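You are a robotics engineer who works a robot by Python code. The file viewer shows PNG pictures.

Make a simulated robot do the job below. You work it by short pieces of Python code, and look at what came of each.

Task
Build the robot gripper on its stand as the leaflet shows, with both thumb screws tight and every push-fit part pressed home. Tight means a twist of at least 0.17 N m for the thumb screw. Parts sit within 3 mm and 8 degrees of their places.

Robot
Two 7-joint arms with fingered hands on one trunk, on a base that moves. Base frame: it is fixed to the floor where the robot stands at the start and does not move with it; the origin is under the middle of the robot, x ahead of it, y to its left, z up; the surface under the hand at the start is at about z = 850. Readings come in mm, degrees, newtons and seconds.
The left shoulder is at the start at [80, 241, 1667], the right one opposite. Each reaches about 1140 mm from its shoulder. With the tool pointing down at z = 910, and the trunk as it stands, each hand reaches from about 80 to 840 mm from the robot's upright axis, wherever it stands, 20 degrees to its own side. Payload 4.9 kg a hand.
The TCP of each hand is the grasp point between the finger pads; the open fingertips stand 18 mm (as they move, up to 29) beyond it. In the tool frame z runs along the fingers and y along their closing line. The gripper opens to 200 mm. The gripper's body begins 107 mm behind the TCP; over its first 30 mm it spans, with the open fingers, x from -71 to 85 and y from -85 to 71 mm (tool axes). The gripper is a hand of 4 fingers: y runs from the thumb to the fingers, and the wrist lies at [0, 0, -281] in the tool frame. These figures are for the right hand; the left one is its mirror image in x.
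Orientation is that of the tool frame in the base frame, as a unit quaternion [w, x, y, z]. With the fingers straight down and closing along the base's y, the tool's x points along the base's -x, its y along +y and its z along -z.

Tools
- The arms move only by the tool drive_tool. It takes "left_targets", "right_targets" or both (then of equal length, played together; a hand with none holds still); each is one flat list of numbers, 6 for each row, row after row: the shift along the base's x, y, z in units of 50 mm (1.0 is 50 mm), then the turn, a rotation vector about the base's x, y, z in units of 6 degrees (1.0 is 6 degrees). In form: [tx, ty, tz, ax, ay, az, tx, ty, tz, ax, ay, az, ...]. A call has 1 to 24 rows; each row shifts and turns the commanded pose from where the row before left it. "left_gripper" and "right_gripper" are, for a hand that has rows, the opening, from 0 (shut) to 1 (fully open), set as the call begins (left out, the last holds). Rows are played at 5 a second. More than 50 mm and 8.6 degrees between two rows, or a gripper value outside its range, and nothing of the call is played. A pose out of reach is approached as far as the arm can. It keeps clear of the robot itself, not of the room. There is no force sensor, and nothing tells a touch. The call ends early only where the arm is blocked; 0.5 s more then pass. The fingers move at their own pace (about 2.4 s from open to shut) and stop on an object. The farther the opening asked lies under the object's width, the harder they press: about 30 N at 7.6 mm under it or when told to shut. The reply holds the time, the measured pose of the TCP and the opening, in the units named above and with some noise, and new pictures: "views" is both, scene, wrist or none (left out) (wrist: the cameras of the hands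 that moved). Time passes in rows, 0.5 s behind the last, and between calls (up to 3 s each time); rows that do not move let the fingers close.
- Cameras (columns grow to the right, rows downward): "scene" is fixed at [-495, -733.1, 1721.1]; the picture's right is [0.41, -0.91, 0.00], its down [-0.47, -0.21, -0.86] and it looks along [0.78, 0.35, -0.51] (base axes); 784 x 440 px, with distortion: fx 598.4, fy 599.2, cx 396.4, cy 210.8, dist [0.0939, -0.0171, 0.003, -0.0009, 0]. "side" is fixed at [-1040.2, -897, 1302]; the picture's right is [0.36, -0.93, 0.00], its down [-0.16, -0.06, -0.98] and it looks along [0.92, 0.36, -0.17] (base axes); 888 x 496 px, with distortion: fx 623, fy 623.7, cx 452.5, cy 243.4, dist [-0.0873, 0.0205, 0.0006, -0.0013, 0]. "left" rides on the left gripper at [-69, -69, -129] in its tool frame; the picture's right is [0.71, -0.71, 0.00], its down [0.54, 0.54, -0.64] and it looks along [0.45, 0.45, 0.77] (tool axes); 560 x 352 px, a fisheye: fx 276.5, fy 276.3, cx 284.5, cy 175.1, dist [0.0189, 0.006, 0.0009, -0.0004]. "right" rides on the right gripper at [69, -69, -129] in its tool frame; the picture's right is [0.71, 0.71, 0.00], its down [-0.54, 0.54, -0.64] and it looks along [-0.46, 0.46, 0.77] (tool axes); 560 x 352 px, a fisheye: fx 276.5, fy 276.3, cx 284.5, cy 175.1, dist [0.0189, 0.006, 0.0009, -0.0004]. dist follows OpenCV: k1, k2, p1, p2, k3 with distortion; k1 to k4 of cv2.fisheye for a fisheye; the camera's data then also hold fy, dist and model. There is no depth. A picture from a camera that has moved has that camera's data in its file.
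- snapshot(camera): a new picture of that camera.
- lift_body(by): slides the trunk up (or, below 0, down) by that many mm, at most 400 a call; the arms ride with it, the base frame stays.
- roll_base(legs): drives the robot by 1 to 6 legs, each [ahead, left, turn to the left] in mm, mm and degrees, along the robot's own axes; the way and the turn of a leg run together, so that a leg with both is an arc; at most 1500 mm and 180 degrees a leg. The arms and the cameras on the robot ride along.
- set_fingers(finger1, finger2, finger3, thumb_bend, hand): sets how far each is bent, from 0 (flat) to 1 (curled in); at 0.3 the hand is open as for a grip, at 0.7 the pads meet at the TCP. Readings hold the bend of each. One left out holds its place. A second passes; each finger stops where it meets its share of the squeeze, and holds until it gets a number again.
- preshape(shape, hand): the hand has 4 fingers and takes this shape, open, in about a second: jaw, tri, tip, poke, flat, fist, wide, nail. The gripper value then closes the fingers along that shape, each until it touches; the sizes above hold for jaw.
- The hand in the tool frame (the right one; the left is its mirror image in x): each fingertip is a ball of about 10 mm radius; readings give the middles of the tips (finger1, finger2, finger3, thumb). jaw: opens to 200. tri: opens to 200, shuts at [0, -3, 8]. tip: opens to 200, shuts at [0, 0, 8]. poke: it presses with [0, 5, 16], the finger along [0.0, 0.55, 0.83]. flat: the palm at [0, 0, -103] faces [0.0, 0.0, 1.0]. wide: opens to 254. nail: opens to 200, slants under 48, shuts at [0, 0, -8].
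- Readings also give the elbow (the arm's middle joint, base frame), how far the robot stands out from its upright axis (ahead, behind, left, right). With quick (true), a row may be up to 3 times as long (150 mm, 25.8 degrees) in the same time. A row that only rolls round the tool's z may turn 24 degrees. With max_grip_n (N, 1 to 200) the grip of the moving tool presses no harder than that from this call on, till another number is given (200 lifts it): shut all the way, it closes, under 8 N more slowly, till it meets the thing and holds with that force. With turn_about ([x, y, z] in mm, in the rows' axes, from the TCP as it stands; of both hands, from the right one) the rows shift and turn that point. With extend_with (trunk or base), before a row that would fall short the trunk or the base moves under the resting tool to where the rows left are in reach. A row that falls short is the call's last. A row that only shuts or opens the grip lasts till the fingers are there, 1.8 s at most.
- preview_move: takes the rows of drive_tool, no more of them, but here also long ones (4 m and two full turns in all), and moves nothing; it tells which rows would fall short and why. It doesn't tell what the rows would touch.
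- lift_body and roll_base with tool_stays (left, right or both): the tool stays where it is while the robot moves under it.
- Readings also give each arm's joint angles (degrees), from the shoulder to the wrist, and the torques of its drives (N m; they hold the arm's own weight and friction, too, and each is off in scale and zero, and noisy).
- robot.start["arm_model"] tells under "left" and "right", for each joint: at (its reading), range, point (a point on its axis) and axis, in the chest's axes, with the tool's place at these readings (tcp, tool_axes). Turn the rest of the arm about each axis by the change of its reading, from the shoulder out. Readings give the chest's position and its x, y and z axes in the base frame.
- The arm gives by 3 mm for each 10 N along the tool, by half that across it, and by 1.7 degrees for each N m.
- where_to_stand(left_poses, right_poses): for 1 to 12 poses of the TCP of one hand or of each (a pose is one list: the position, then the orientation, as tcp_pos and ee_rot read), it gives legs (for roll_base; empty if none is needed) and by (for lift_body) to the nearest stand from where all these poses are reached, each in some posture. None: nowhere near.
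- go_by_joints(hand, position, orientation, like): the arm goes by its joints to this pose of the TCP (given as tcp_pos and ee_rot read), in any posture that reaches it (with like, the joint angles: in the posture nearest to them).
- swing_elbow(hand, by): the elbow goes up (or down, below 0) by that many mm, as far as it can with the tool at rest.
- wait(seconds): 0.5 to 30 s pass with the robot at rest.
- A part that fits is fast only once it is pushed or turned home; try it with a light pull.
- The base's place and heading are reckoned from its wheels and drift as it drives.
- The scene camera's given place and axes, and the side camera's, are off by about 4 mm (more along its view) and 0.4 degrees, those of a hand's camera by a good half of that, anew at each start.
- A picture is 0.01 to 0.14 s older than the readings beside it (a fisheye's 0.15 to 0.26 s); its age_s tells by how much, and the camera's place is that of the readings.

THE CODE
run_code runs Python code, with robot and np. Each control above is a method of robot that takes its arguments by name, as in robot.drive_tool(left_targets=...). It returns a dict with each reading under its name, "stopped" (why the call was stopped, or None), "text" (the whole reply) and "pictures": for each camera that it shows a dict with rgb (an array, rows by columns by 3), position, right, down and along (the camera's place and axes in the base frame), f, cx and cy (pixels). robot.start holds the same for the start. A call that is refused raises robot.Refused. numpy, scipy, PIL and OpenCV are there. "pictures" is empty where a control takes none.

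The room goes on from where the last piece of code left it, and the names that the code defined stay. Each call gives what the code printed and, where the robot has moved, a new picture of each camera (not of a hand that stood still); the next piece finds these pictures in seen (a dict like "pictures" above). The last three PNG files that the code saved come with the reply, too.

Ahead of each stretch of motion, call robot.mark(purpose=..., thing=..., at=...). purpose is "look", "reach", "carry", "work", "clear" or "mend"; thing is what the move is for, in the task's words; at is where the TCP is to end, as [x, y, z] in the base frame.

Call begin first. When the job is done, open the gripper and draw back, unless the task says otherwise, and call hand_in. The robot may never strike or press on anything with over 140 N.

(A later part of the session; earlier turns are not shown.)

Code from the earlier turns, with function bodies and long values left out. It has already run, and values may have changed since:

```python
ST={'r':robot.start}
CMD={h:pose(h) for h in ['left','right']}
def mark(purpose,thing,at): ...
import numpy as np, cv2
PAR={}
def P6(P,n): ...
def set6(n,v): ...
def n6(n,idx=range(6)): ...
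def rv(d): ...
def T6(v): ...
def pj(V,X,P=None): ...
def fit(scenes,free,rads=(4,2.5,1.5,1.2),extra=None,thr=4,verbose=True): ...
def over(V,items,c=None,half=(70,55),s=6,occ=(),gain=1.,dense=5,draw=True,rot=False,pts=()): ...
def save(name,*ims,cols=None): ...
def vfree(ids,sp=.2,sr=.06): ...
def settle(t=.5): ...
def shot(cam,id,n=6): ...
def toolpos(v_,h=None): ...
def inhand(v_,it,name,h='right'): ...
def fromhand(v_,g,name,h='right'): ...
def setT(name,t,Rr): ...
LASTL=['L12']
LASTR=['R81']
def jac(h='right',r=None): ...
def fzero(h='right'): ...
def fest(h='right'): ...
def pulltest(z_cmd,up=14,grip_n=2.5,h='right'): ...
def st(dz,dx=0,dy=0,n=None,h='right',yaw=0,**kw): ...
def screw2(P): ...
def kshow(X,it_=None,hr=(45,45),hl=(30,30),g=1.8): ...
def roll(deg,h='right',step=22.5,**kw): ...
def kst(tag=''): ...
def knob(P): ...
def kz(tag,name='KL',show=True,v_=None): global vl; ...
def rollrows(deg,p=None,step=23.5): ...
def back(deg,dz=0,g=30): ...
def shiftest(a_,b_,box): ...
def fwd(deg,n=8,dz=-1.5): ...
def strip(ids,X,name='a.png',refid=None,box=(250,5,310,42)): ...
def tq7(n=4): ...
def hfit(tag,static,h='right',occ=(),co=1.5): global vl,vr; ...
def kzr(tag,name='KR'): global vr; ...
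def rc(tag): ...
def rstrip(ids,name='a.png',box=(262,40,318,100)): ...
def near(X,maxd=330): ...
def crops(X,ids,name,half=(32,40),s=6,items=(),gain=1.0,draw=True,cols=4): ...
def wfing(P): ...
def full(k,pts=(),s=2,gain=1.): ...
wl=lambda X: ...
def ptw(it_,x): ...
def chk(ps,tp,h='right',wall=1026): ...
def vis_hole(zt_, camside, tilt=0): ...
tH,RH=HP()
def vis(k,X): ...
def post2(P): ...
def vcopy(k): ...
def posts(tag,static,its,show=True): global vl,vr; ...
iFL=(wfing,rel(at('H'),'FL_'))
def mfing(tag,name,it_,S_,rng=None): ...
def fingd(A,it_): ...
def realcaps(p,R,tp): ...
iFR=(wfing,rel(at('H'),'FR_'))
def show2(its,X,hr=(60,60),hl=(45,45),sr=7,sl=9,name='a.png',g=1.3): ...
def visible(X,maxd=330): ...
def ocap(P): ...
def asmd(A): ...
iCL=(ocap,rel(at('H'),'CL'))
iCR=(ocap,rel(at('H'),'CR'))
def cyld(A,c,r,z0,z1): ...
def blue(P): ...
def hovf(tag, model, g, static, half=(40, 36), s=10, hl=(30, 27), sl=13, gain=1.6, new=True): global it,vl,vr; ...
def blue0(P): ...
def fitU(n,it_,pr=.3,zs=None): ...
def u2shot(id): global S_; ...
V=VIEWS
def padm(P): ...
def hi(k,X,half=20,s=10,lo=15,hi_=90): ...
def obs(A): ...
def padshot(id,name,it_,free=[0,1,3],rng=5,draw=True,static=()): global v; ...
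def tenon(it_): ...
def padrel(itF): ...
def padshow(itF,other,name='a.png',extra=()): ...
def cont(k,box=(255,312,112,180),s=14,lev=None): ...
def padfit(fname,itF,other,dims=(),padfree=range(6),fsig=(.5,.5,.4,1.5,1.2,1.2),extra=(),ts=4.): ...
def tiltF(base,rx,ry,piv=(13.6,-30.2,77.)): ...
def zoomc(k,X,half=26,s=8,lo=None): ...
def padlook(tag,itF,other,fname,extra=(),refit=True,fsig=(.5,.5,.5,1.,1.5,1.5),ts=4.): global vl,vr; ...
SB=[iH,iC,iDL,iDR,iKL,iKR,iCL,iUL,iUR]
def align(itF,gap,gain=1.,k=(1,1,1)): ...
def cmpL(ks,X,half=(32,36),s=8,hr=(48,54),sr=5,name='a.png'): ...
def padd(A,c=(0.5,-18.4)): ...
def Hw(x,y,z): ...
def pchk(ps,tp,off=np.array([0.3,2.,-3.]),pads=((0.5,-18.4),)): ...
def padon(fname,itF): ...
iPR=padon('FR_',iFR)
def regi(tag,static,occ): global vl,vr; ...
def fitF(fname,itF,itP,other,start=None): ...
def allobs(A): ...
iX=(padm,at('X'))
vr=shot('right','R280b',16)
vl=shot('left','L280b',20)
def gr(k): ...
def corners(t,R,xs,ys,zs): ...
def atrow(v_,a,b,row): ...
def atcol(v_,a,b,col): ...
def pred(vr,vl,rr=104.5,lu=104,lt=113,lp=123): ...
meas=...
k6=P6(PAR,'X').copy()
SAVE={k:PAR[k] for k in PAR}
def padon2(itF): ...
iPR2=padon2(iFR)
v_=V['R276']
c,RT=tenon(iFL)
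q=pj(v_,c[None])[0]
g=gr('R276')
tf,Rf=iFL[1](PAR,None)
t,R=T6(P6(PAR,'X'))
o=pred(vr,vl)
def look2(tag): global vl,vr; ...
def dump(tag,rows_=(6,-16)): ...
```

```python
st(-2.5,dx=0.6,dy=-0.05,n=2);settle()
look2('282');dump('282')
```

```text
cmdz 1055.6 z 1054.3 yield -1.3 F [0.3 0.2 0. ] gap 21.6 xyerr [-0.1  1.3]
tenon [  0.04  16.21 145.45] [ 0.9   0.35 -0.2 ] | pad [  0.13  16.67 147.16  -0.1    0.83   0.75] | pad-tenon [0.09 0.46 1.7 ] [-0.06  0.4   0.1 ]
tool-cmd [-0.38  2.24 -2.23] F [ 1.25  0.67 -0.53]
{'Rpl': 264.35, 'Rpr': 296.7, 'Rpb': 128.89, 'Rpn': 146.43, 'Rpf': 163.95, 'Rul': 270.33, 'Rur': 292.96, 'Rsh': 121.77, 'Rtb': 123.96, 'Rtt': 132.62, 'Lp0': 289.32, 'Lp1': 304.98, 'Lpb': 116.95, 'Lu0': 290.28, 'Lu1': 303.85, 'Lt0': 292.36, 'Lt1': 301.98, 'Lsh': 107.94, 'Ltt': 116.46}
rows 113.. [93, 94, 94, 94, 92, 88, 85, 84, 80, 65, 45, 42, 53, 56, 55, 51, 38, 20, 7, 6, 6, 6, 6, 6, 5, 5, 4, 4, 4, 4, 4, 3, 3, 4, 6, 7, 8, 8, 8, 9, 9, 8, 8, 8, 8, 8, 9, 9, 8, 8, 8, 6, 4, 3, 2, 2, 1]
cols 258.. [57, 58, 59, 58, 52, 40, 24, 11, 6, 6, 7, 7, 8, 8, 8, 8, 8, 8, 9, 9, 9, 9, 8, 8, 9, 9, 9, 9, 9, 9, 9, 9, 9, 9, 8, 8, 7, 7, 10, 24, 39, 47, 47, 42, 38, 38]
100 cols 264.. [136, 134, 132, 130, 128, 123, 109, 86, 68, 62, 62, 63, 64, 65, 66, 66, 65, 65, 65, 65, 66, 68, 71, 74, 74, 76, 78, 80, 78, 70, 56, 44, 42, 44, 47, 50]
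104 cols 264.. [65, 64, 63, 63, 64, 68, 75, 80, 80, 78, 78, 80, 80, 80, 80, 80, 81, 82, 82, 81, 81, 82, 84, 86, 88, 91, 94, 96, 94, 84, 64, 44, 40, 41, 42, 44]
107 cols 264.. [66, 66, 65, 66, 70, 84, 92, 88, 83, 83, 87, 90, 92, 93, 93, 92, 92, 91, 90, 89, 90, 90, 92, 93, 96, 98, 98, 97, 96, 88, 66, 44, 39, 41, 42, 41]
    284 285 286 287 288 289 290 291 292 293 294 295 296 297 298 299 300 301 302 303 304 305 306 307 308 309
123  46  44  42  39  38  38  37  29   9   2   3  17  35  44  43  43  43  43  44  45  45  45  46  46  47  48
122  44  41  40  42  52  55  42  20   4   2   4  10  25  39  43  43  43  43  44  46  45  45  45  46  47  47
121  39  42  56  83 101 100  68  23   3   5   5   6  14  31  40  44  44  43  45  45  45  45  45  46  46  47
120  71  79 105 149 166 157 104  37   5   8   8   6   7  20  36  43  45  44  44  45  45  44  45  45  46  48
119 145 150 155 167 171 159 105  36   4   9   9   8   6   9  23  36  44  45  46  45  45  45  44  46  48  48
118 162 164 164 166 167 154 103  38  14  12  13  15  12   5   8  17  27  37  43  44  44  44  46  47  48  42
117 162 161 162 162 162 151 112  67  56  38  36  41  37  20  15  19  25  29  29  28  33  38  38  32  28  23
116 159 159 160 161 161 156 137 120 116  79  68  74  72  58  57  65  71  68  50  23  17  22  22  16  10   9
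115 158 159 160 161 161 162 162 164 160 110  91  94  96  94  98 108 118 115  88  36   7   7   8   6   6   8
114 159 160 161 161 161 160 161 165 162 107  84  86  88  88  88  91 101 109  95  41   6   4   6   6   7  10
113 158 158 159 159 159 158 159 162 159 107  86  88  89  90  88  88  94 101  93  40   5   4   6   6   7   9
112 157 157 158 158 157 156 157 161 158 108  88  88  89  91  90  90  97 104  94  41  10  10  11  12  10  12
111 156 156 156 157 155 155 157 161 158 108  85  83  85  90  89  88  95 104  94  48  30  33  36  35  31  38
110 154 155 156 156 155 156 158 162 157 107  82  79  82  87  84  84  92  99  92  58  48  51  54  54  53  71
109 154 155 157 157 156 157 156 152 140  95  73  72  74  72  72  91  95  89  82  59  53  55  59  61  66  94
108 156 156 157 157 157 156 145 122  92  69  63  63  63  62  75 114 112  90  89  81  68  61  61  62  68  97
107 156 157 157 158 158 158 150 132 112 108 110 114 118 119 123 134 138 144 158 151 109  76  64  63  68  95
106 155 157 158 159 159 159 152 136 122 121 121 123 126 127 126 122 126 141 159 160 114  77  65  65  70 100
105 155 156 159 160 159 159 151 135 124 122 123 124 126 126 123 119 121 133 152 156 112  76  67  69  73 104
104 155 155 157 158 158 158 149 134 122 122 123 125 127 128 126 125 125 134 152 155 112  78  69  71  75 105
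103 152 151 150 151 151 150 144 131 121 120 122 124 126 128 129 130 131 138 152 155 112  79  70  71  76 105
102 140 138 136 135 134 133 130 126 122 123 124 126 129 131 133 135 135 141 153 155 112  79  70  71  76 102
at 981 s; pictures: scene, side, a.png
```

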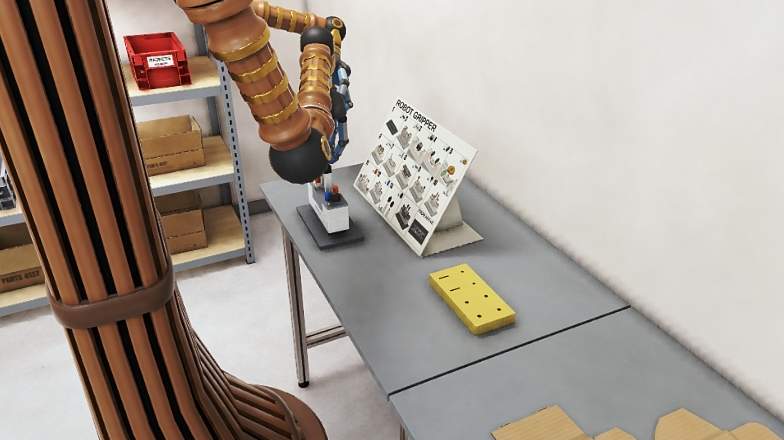

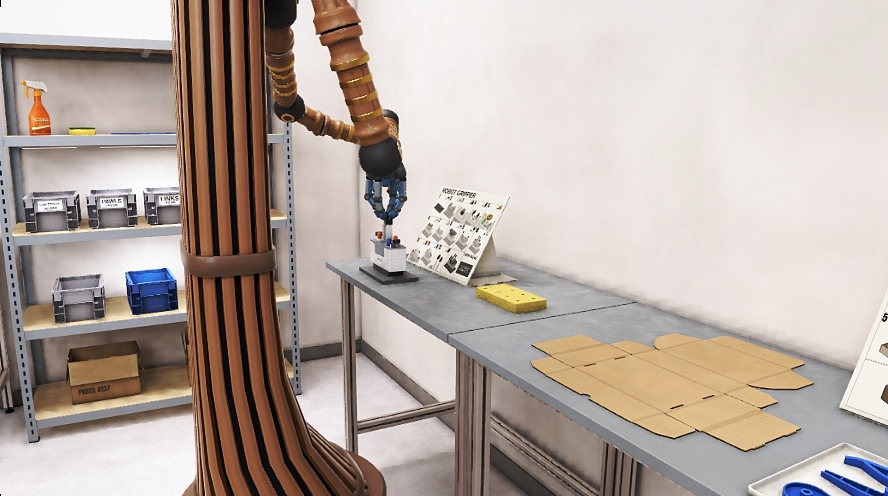

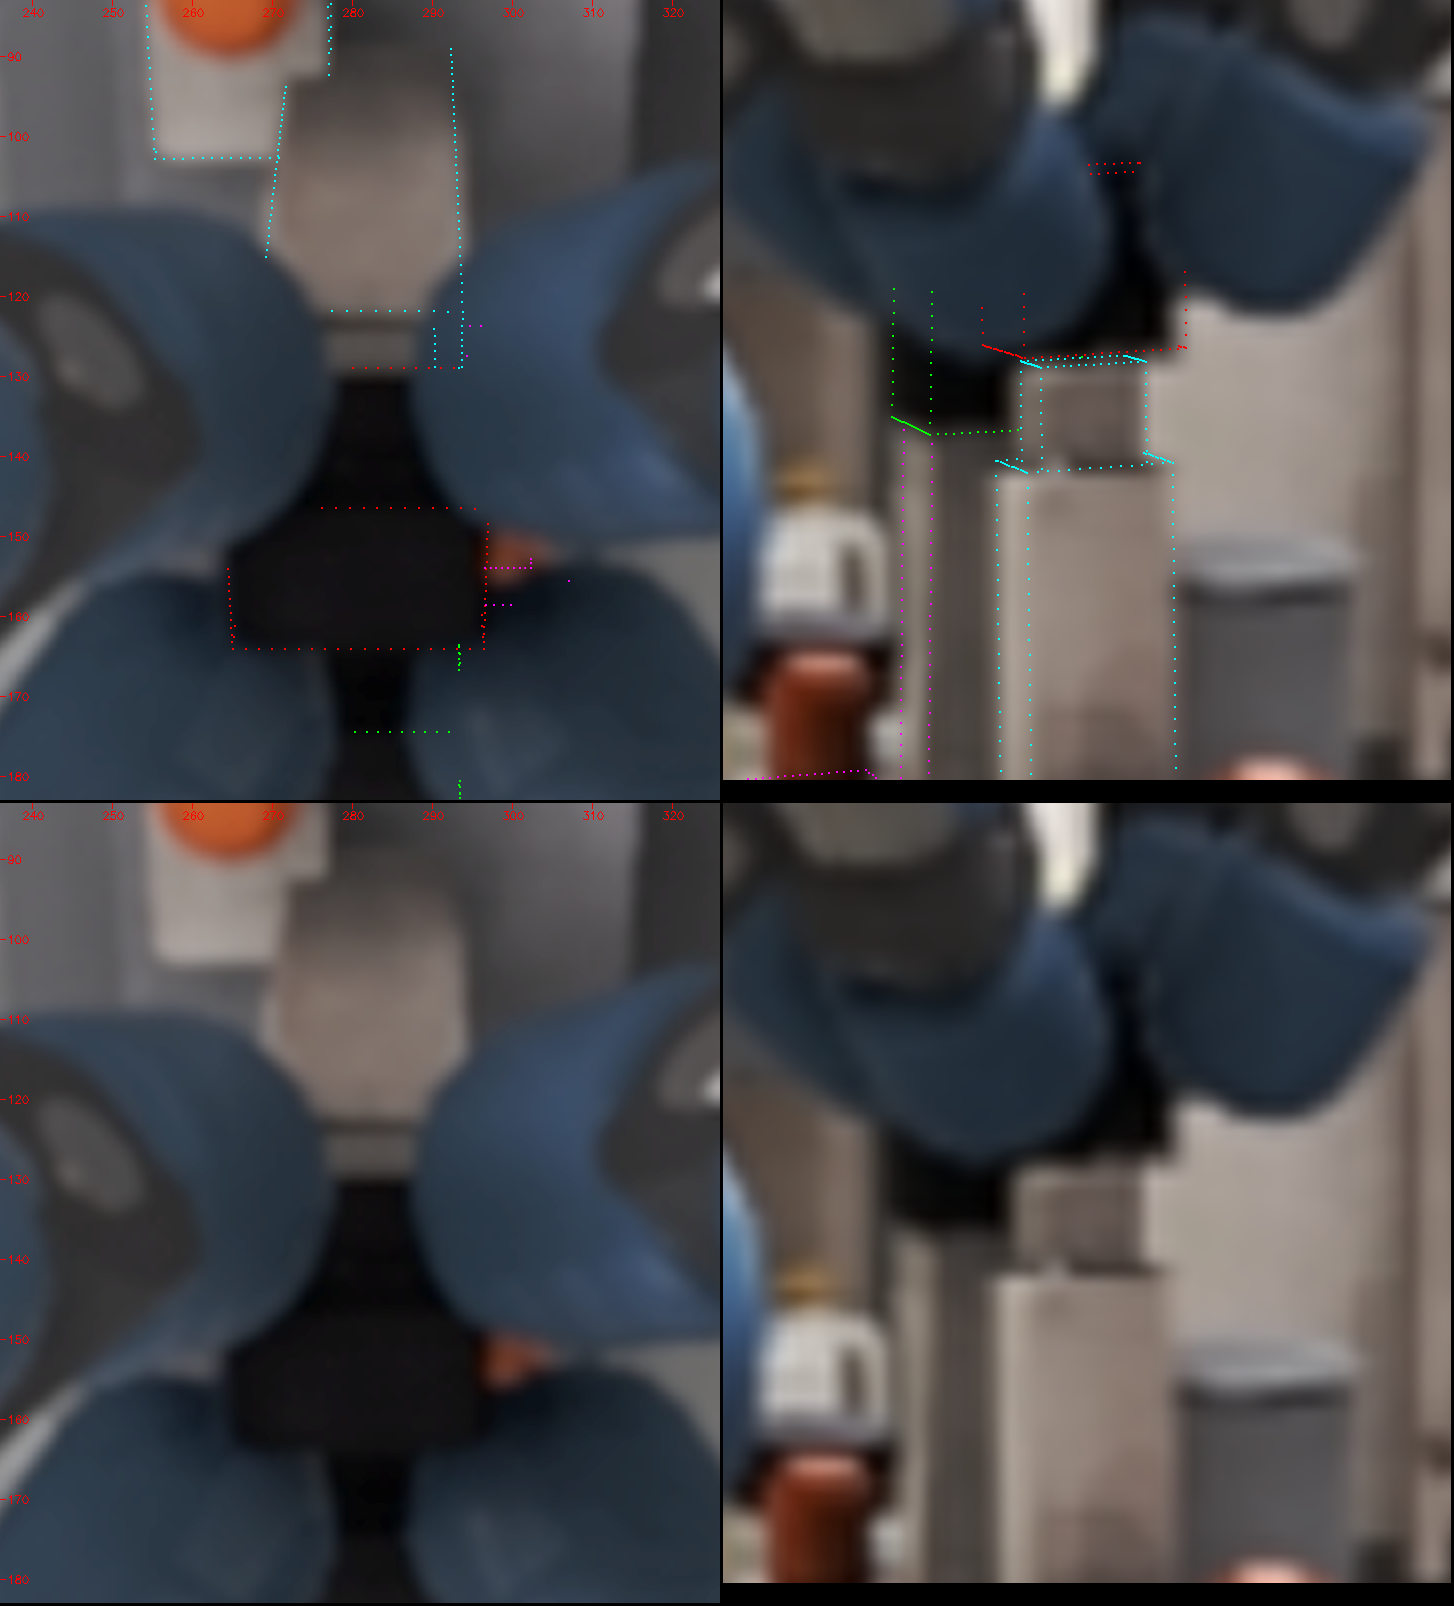

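```python
fzero()
mark('work','second pad (push onto the left finger)',CMD['right'][0]+[0,1.5,-16])
F=st(-2.0,dx=-0.15,n=2)
if F<2.2: F=st(-1.5,n=2)
settle()
look2('283')
```

```text
cmdz 1053.6 z 1054.0 yield 0.4 F [-0.2 -0.1  3. ] gap 21.6 xyerr [-2.2  2.4]
tenon [  0.04  16.21 145.45] [ 0.9   0.35 -0.2 ] | pad [ -0.96  16.5  144.8   -0.08   0.86   0.55] | pad-tenon [-1.    0.29 -0.65] [-0.03  0.2   0.12]
tool-cmd [-1.41  2.1  -2.58] F [0.22 0.79 1.09]
at 983 s; pictures: scene, side, a.png
```

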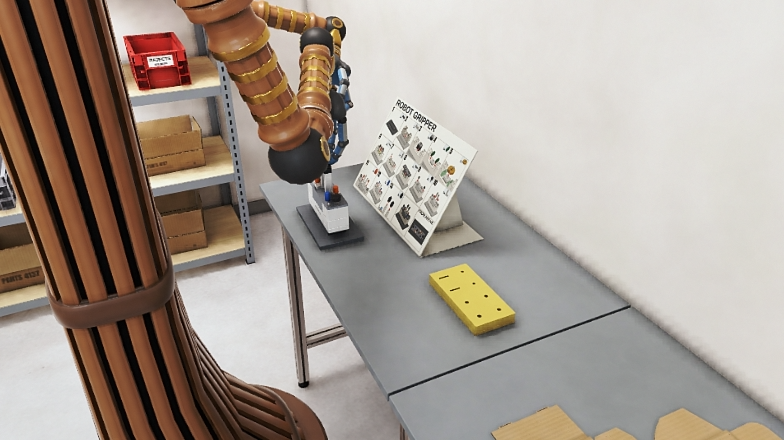

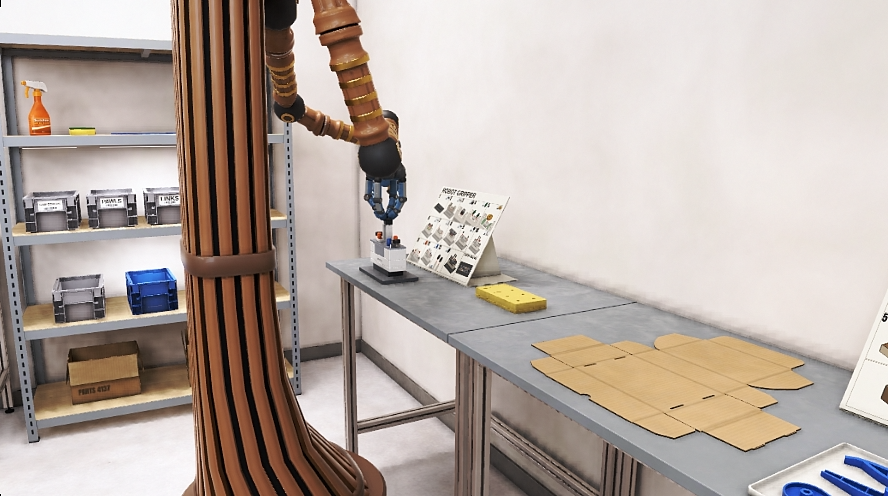

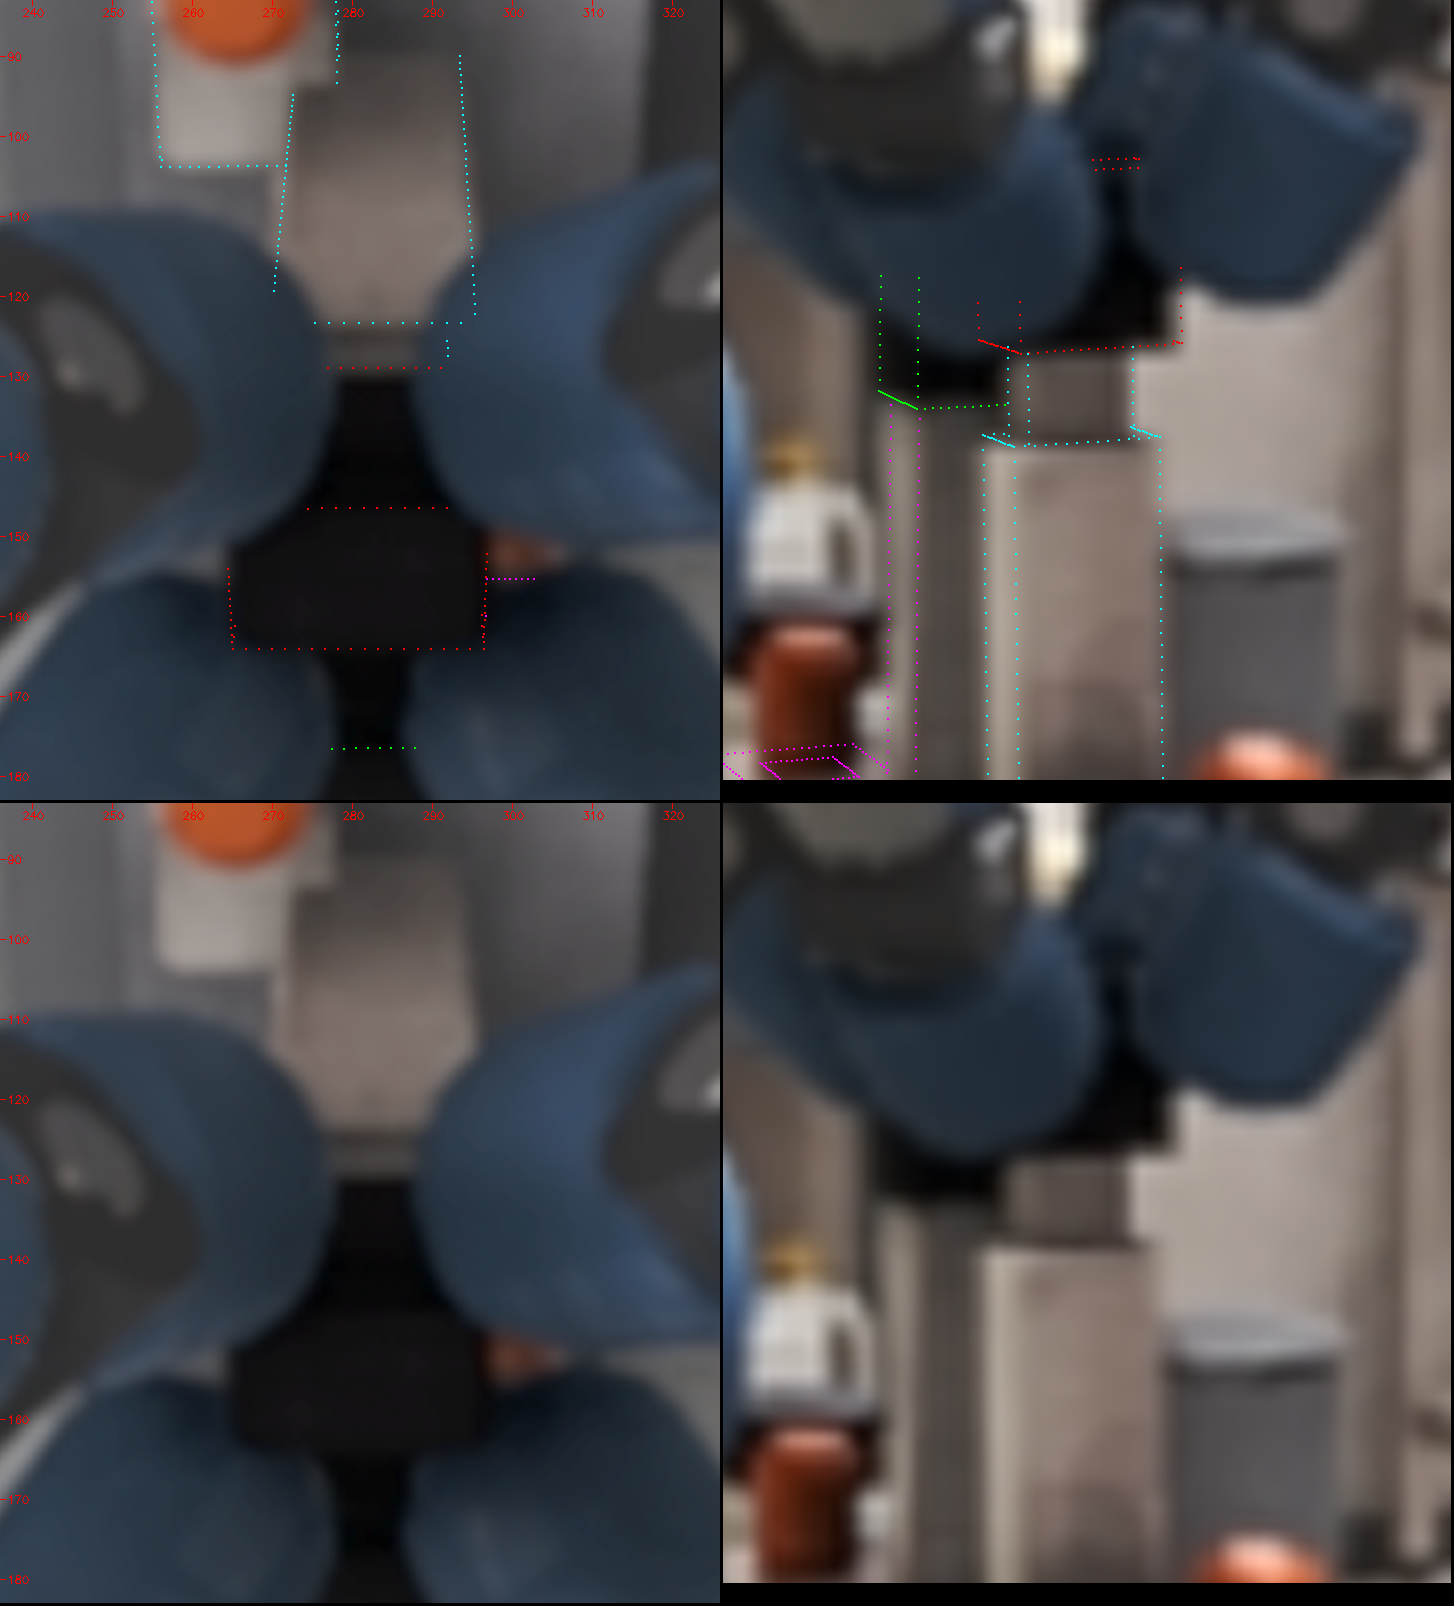

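```python
st(-0.2,dx=0.17,n=1);settle()
look2('284')
def dirx():
    g=gr(vr['id']);o=pred(vr,vl,rr=108.5);print('pred',round(o['Rul'],2),round(o['Rur'],2),'sh',round(o['Rsh'],2),g[106:112,265:299].mean(0).round(0).astype(int).tolist());print('rows 116..',g[116:134,279:286].mean(1).round(0).astype(int).tolist())
dirx()
```

```text
cmdz 1053.4 z 1051.5 yield -1.9 F [-0.2  0.7  2. ] gap 21.6 xyerr [-1.8  0. ]
tenon [  0.04  16.21 145.45] [ 0.9   0.35 -0.2 ] | pad [ -0.74  16.23 144.78  -0.12   0.91   0.58] | pad-tenon [-0.78  0.02 -0.68] [0.02 0.23 0.09]
tool-cmd [-1.35  1.79 -2.41] F [-0.44  0.31  1.3 ]
pred 270.84 294.22 sh 122.9 [64, 64, 64, 65, 68, 79, 87, 81, 75, 76, 80, 82, 83, 84, 85, 85, 86, 86, 86, 86, 86, 87, 88, 89, 89, 90, 90, 90, 86, 73, 55, 42, 39, 40]
rows 116.. [87, 86, 84, 82, 79, 77, 73, 61, 44, 32, 34, 40, 41, 33, 17, 6, 5, 5]
at 983 s; pictures: scene, side, a.png
```

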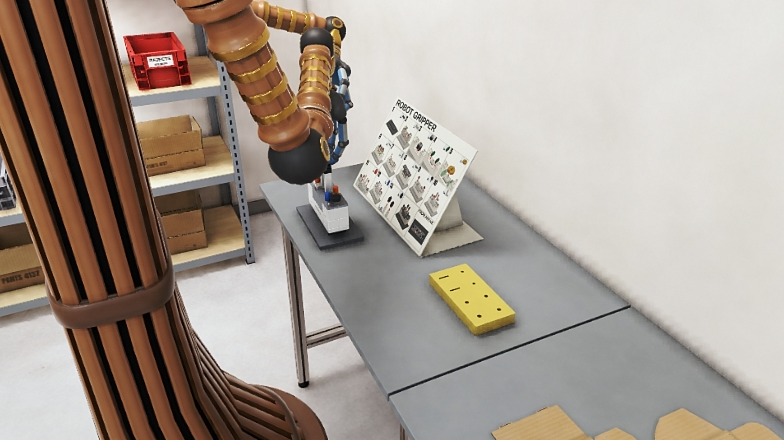

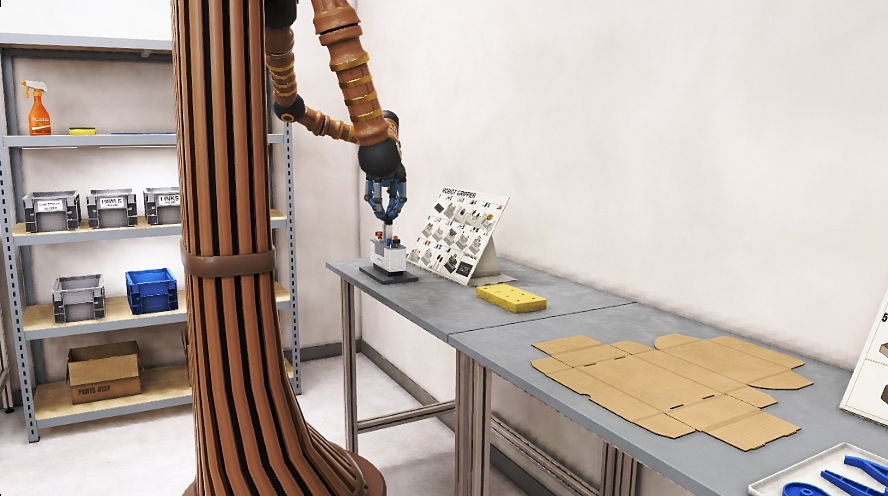

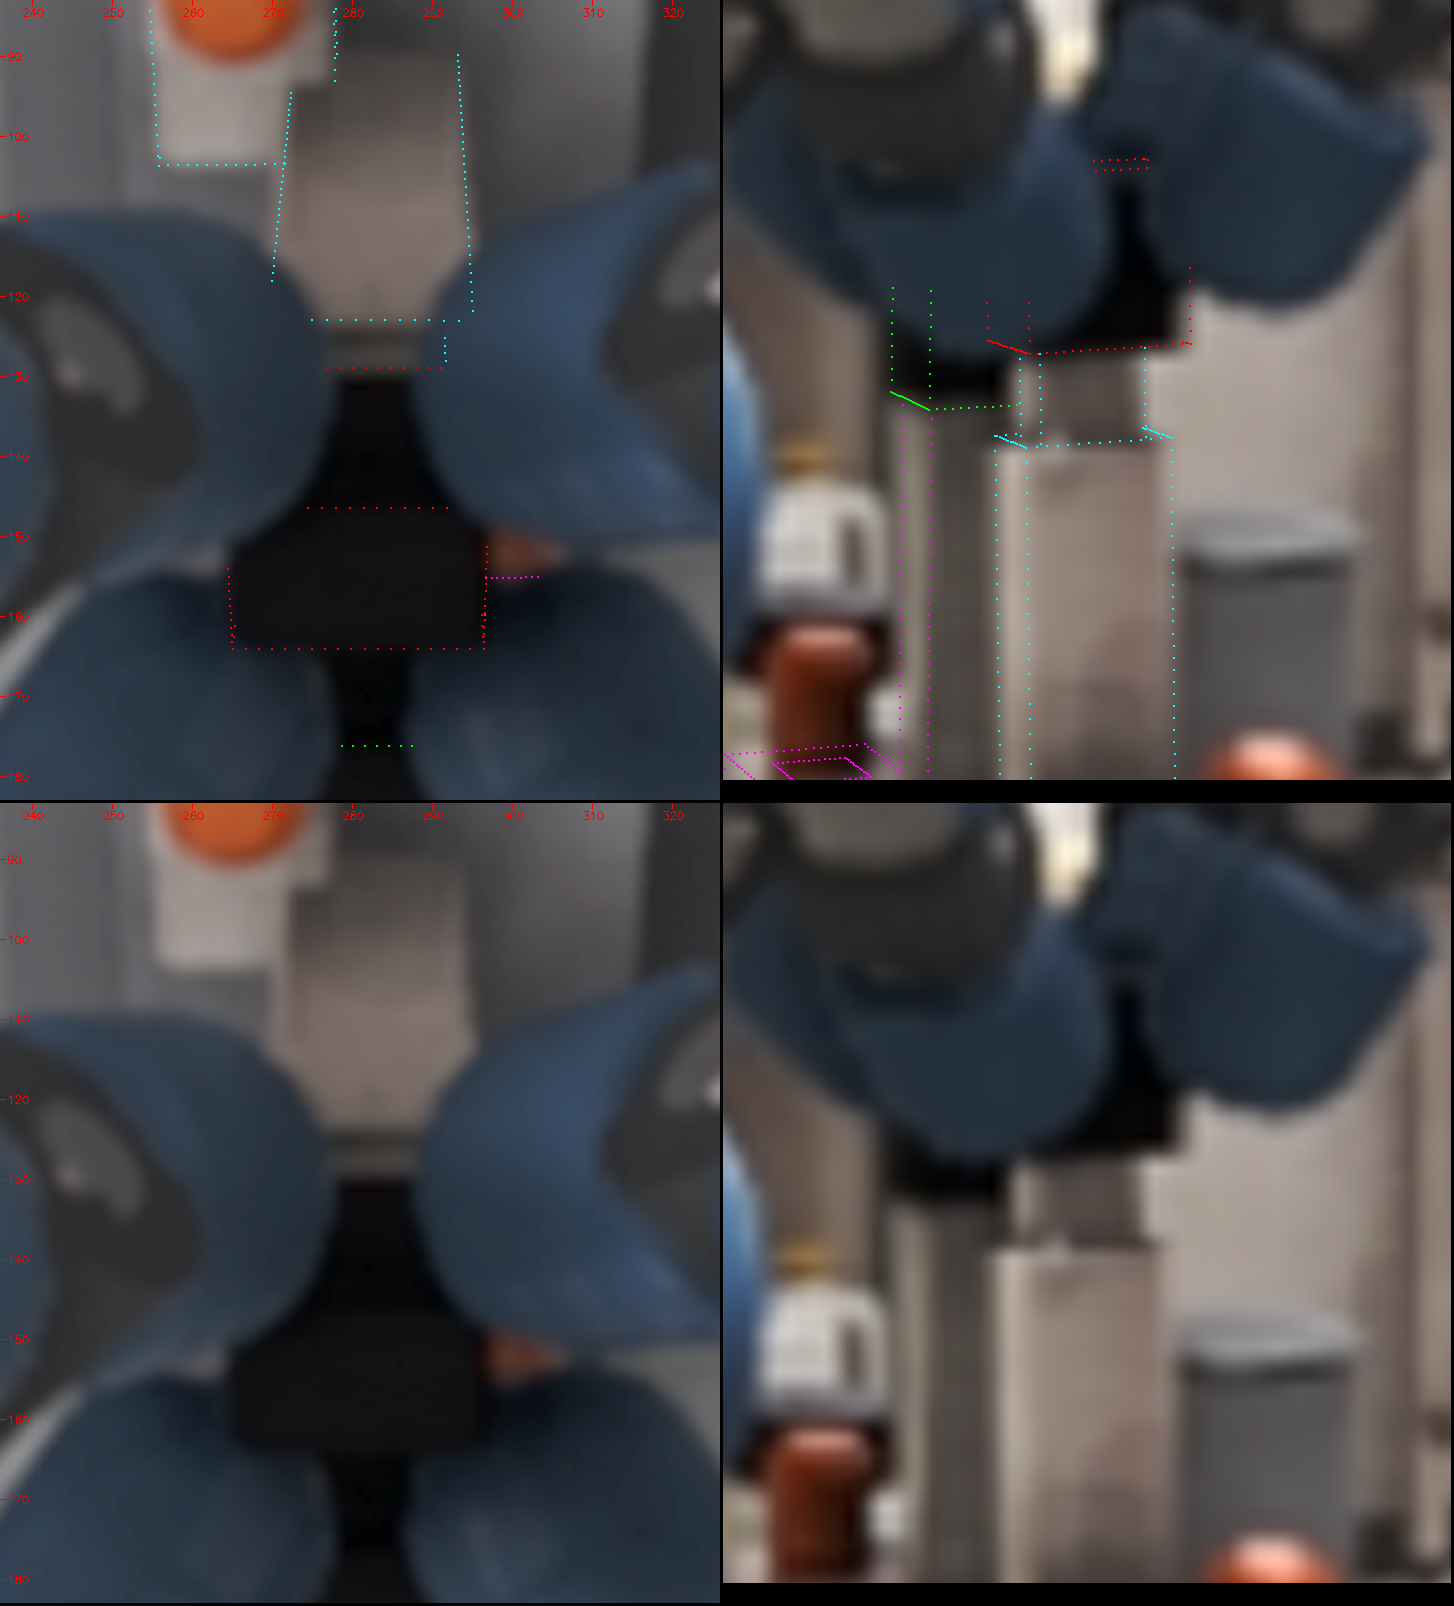

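```python
J=jac('right');print(J.shape);Jp=np.linalg.pinv(J)
for d in[(0.3,.25,-5.2),(0.6,-.05,-2.5),(-.15,0,-2),(0.17,0,-.2),(1,0,0),(0,1,0),(0,0,-1)]:
    print(d,(np.degrees(Jp@np.r_[np.array(d)*1e-3,0,0,0])*1000).round(0))
print((J[:3]*1000*np.radians(.1)).round(2))
print(ST['r'].keys())
```

```text
(6, 7)
(0.3, 0.25, -5.2) [  81. -165. -114. -594. -201.  662. -201.]
(0.6, -0.05, -2.5) [  62.  -56.  -39. -309.  -79.  328. -135.]
(-0.15, 0, -2) [  57. -102.  -64. -190. -109.  239.  -84.]
(0.17, 0, -0.2) [  1.   8.   4. -37.   4.  31. -14.]
(1, 0, 0) [-26.  99.  54. -98.  81.  41. -28.]
(0, 1, 0) [-202.  132.   54. -124.  110.   55.  150.]
(0, 0, -1) [  27.  -44.  -28. -103.  -49.  122.  -44.]
[[ 0.71  1.07  0.68 -0.03 -0.43  0.19 -0.  ]
 [-0.55 -0.   -0.2   0.37  0.18  0.45  0.  ]
 [ 0.    0.55  0.22  0.68  0.    0.    0.  ]]
dict_keys(['stopped', 'text', 'time_s', 'left_tcp_pos', 'left_ee_rot', 'left_finger_gap', 'left_shape', 'left_bend', 'left_fingertips', 'left_joint angles', 'left_joint torques', 'left_elbow', 'right_tcp_pos', 'right_ee_rot', 'right_finger_gap', 'right_shape', 'right_bend', 'right_fingertips', 'right_joint angles', 'right_joint torques', 'right_elbow', 'trunk travel left (down, up)', 'robot x, y, heading', 'stands out', 'chest position', 'chest axes', 'pictures'])
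at 983 s; pictures: none, as the robot has not moved
```

```python
st(-0.1,dx=0.45,dy=0.05,n=1);settle()
look2('285');dirx()
```

```text
cmdz 1053.3 z 1051.5 yield -1.8 F [-1.1 -0.4  0.8] gap 21.6 xyerr [-2.1  1.8]
tenon [  0.04  16.21 145.45] [ 0.9   0.35 -0.2 ] | pad [  0.05  16.69 143.78  -0.08   0.73   0.61] | pad-tenon [ 0.01  0.48 -1.68] [-0.16  0.26  0.12]
tool-cmd [-0.99  2.26 -3.3 ] F [ 0.44  0.81 -0.56]
pred 269.84 293.13 sh 124.21 [61, 61, 62, 65, 75, 81, 78, 75, 77, 79, 80, 82, 83, 83, 83, 84, 84, 84, 84, 84, 85, 86, 88, 90, 91, 91, 91, 89, 83, 65, 47, 42, 42, 42]
rows 116.. [91, 90, 88, 86, 85, 84, 84, 82, 71, 49, 33, 37, 40, 33, 18, 6, 5, 5]
at 984 s; pictures: scene, side, a.png
```

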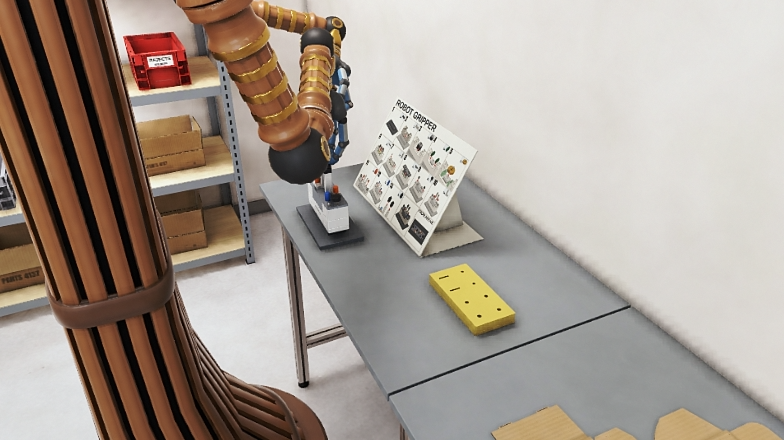

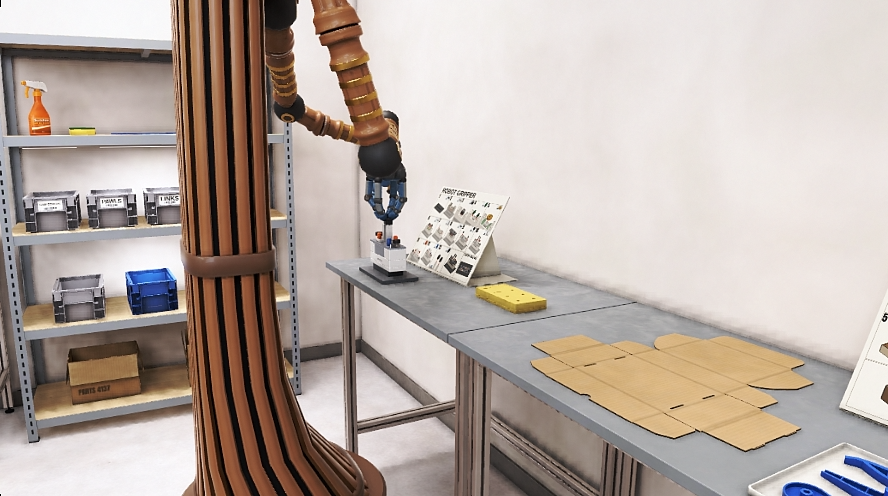

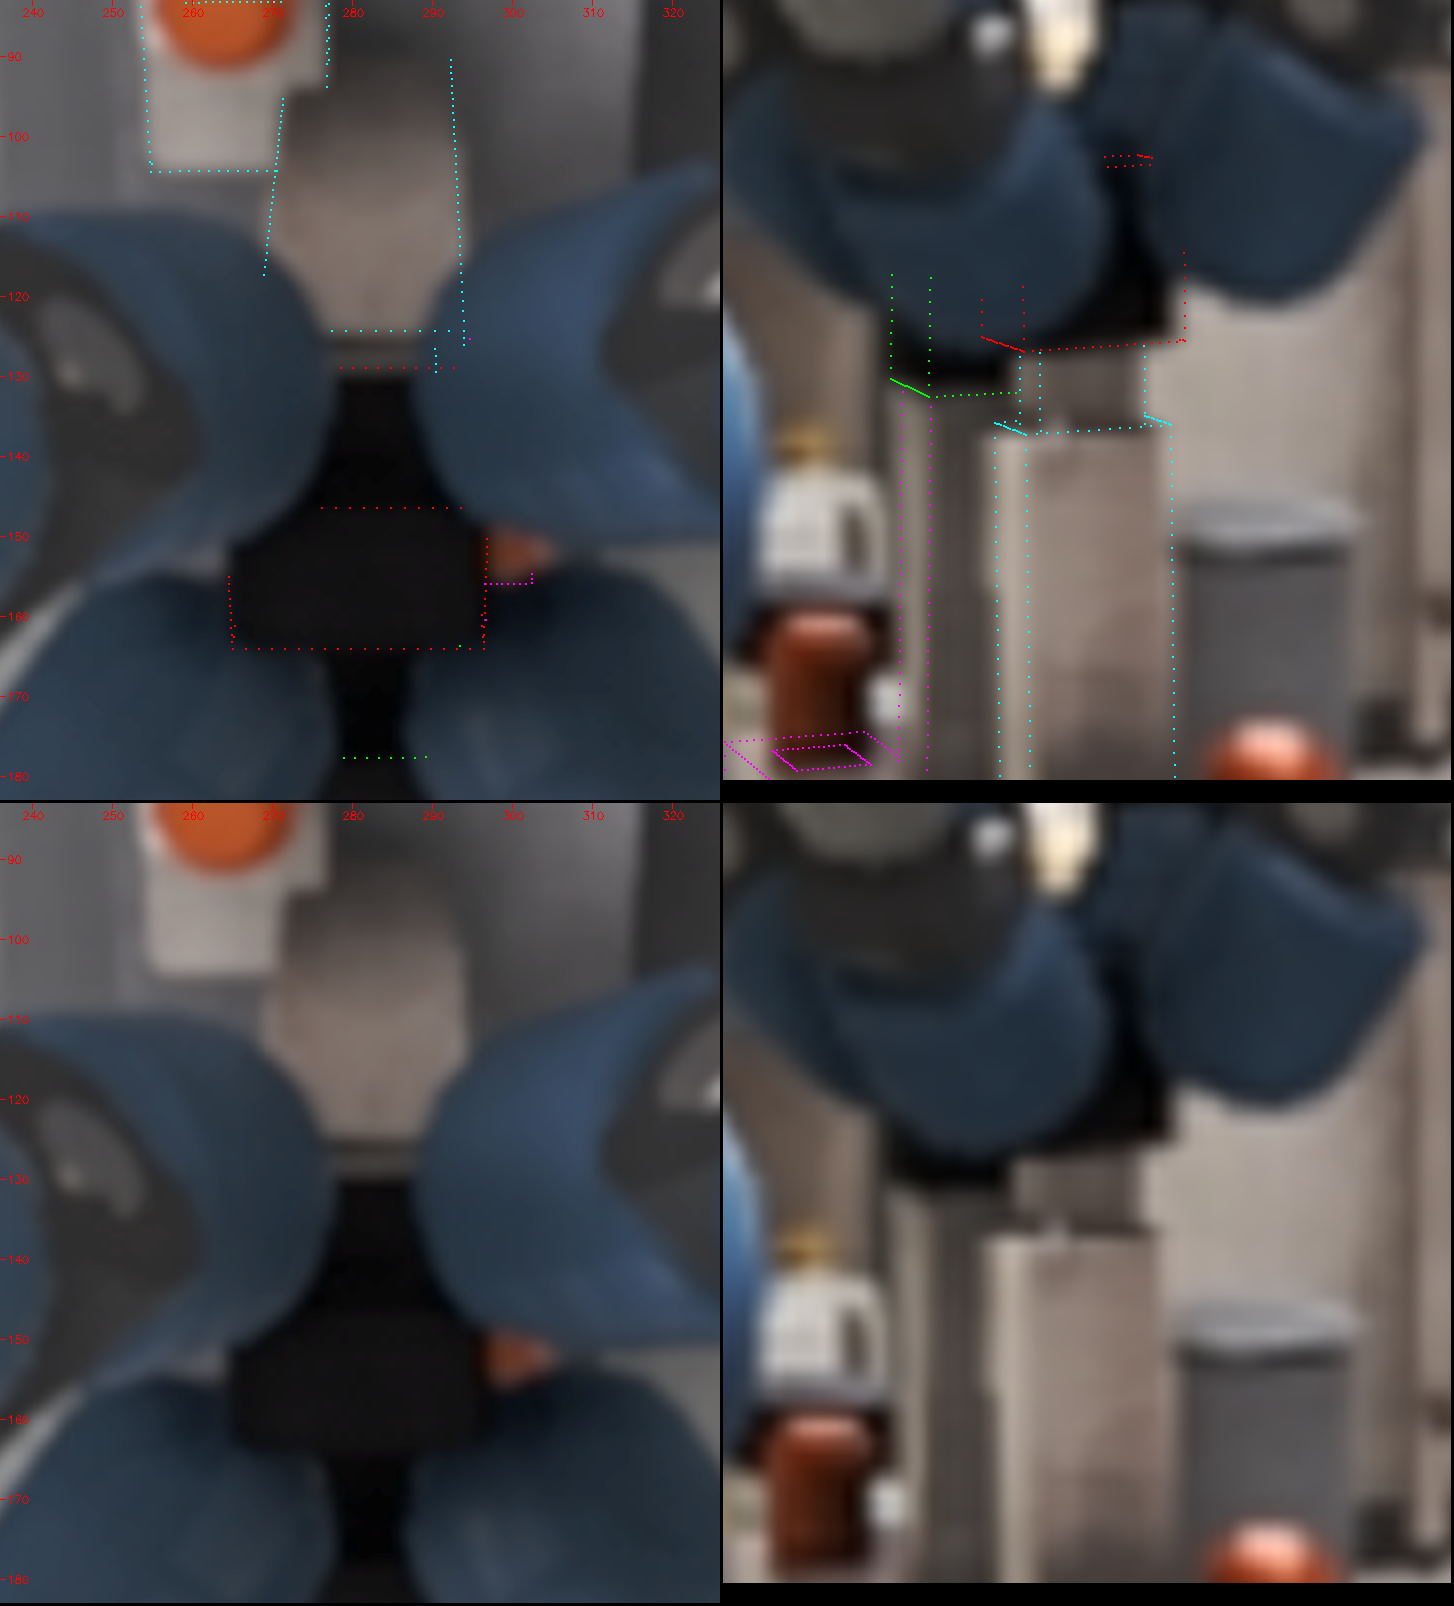

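```python
for i in range(3):
    F=st(-2.3,dx=0.12,dy=0.35,n=2)
    if F>2.8: break
settle()
def look3(tag):
    global vr,vl
    vr=shot('right','R'+tag,8);vl=shot('left','L'+tag,10)
    set6('v_R'+tag,P6(PAR,'v_'+LASTR[0])*[0,0,0,0,0,1]);set6('v_L'+tag,P6(PAR,'v_L280b'));LASTR[0]='R'+tag;LASTL[0]='L'+tag
    fromhand(vr,'gP','X')
    fit([(vr,SB+[iCR],[iX,iFL,iFR,iPR]),(vl,SB+[iCR],[iX,iFL,iFR,iPR])],vfree([vr['id'],vl['id']],1.5,.3),rads=(3.5,2,1.3),verbose=False);fromhand(vr,'gP','X')
    padrel(iFL);print('tool-cmd',toolpos(vr)[0]-CMD['right'][0],'F',fest())
    show2([iX,iFL,iFR,iPR,iCL],Hw(-3,20,122),hr=(45,55),hl=(34,40),sr=7,sl=10)
look3('286')
```

```text
cmdz 1051.0 z 1049.7 yield -1.3 F [-1.3 -0.4  1.7] gap 21.6 xyerr [-0.4  0.6]
cmdz 1048.7 z 1045.3 yield -3.4 F [-1.2 -0.4  0.3] gap 21.6 xyerr [-1.2  1.2]
cmdz 1046.4 z 1045.6 yield -0.8 F [0.  0.3 0.1] gap 21.6 xyerr [-1.1  1.9]
tenon [  0.04  16.21 145.45] [ 0.9   0.35 -0.2 ] | pad [  0.69  17.73 137.71   0.06   0.73   0.76] | pad-tenon [ 0.65  1.52 -7.75] [-0.15  0.41  0.26]
tool-cmd [-0.61  2.22 -2.48] F [-0.08 -0.01  0.04]
at 987 s; pictures: scene, right, side, a.png
```

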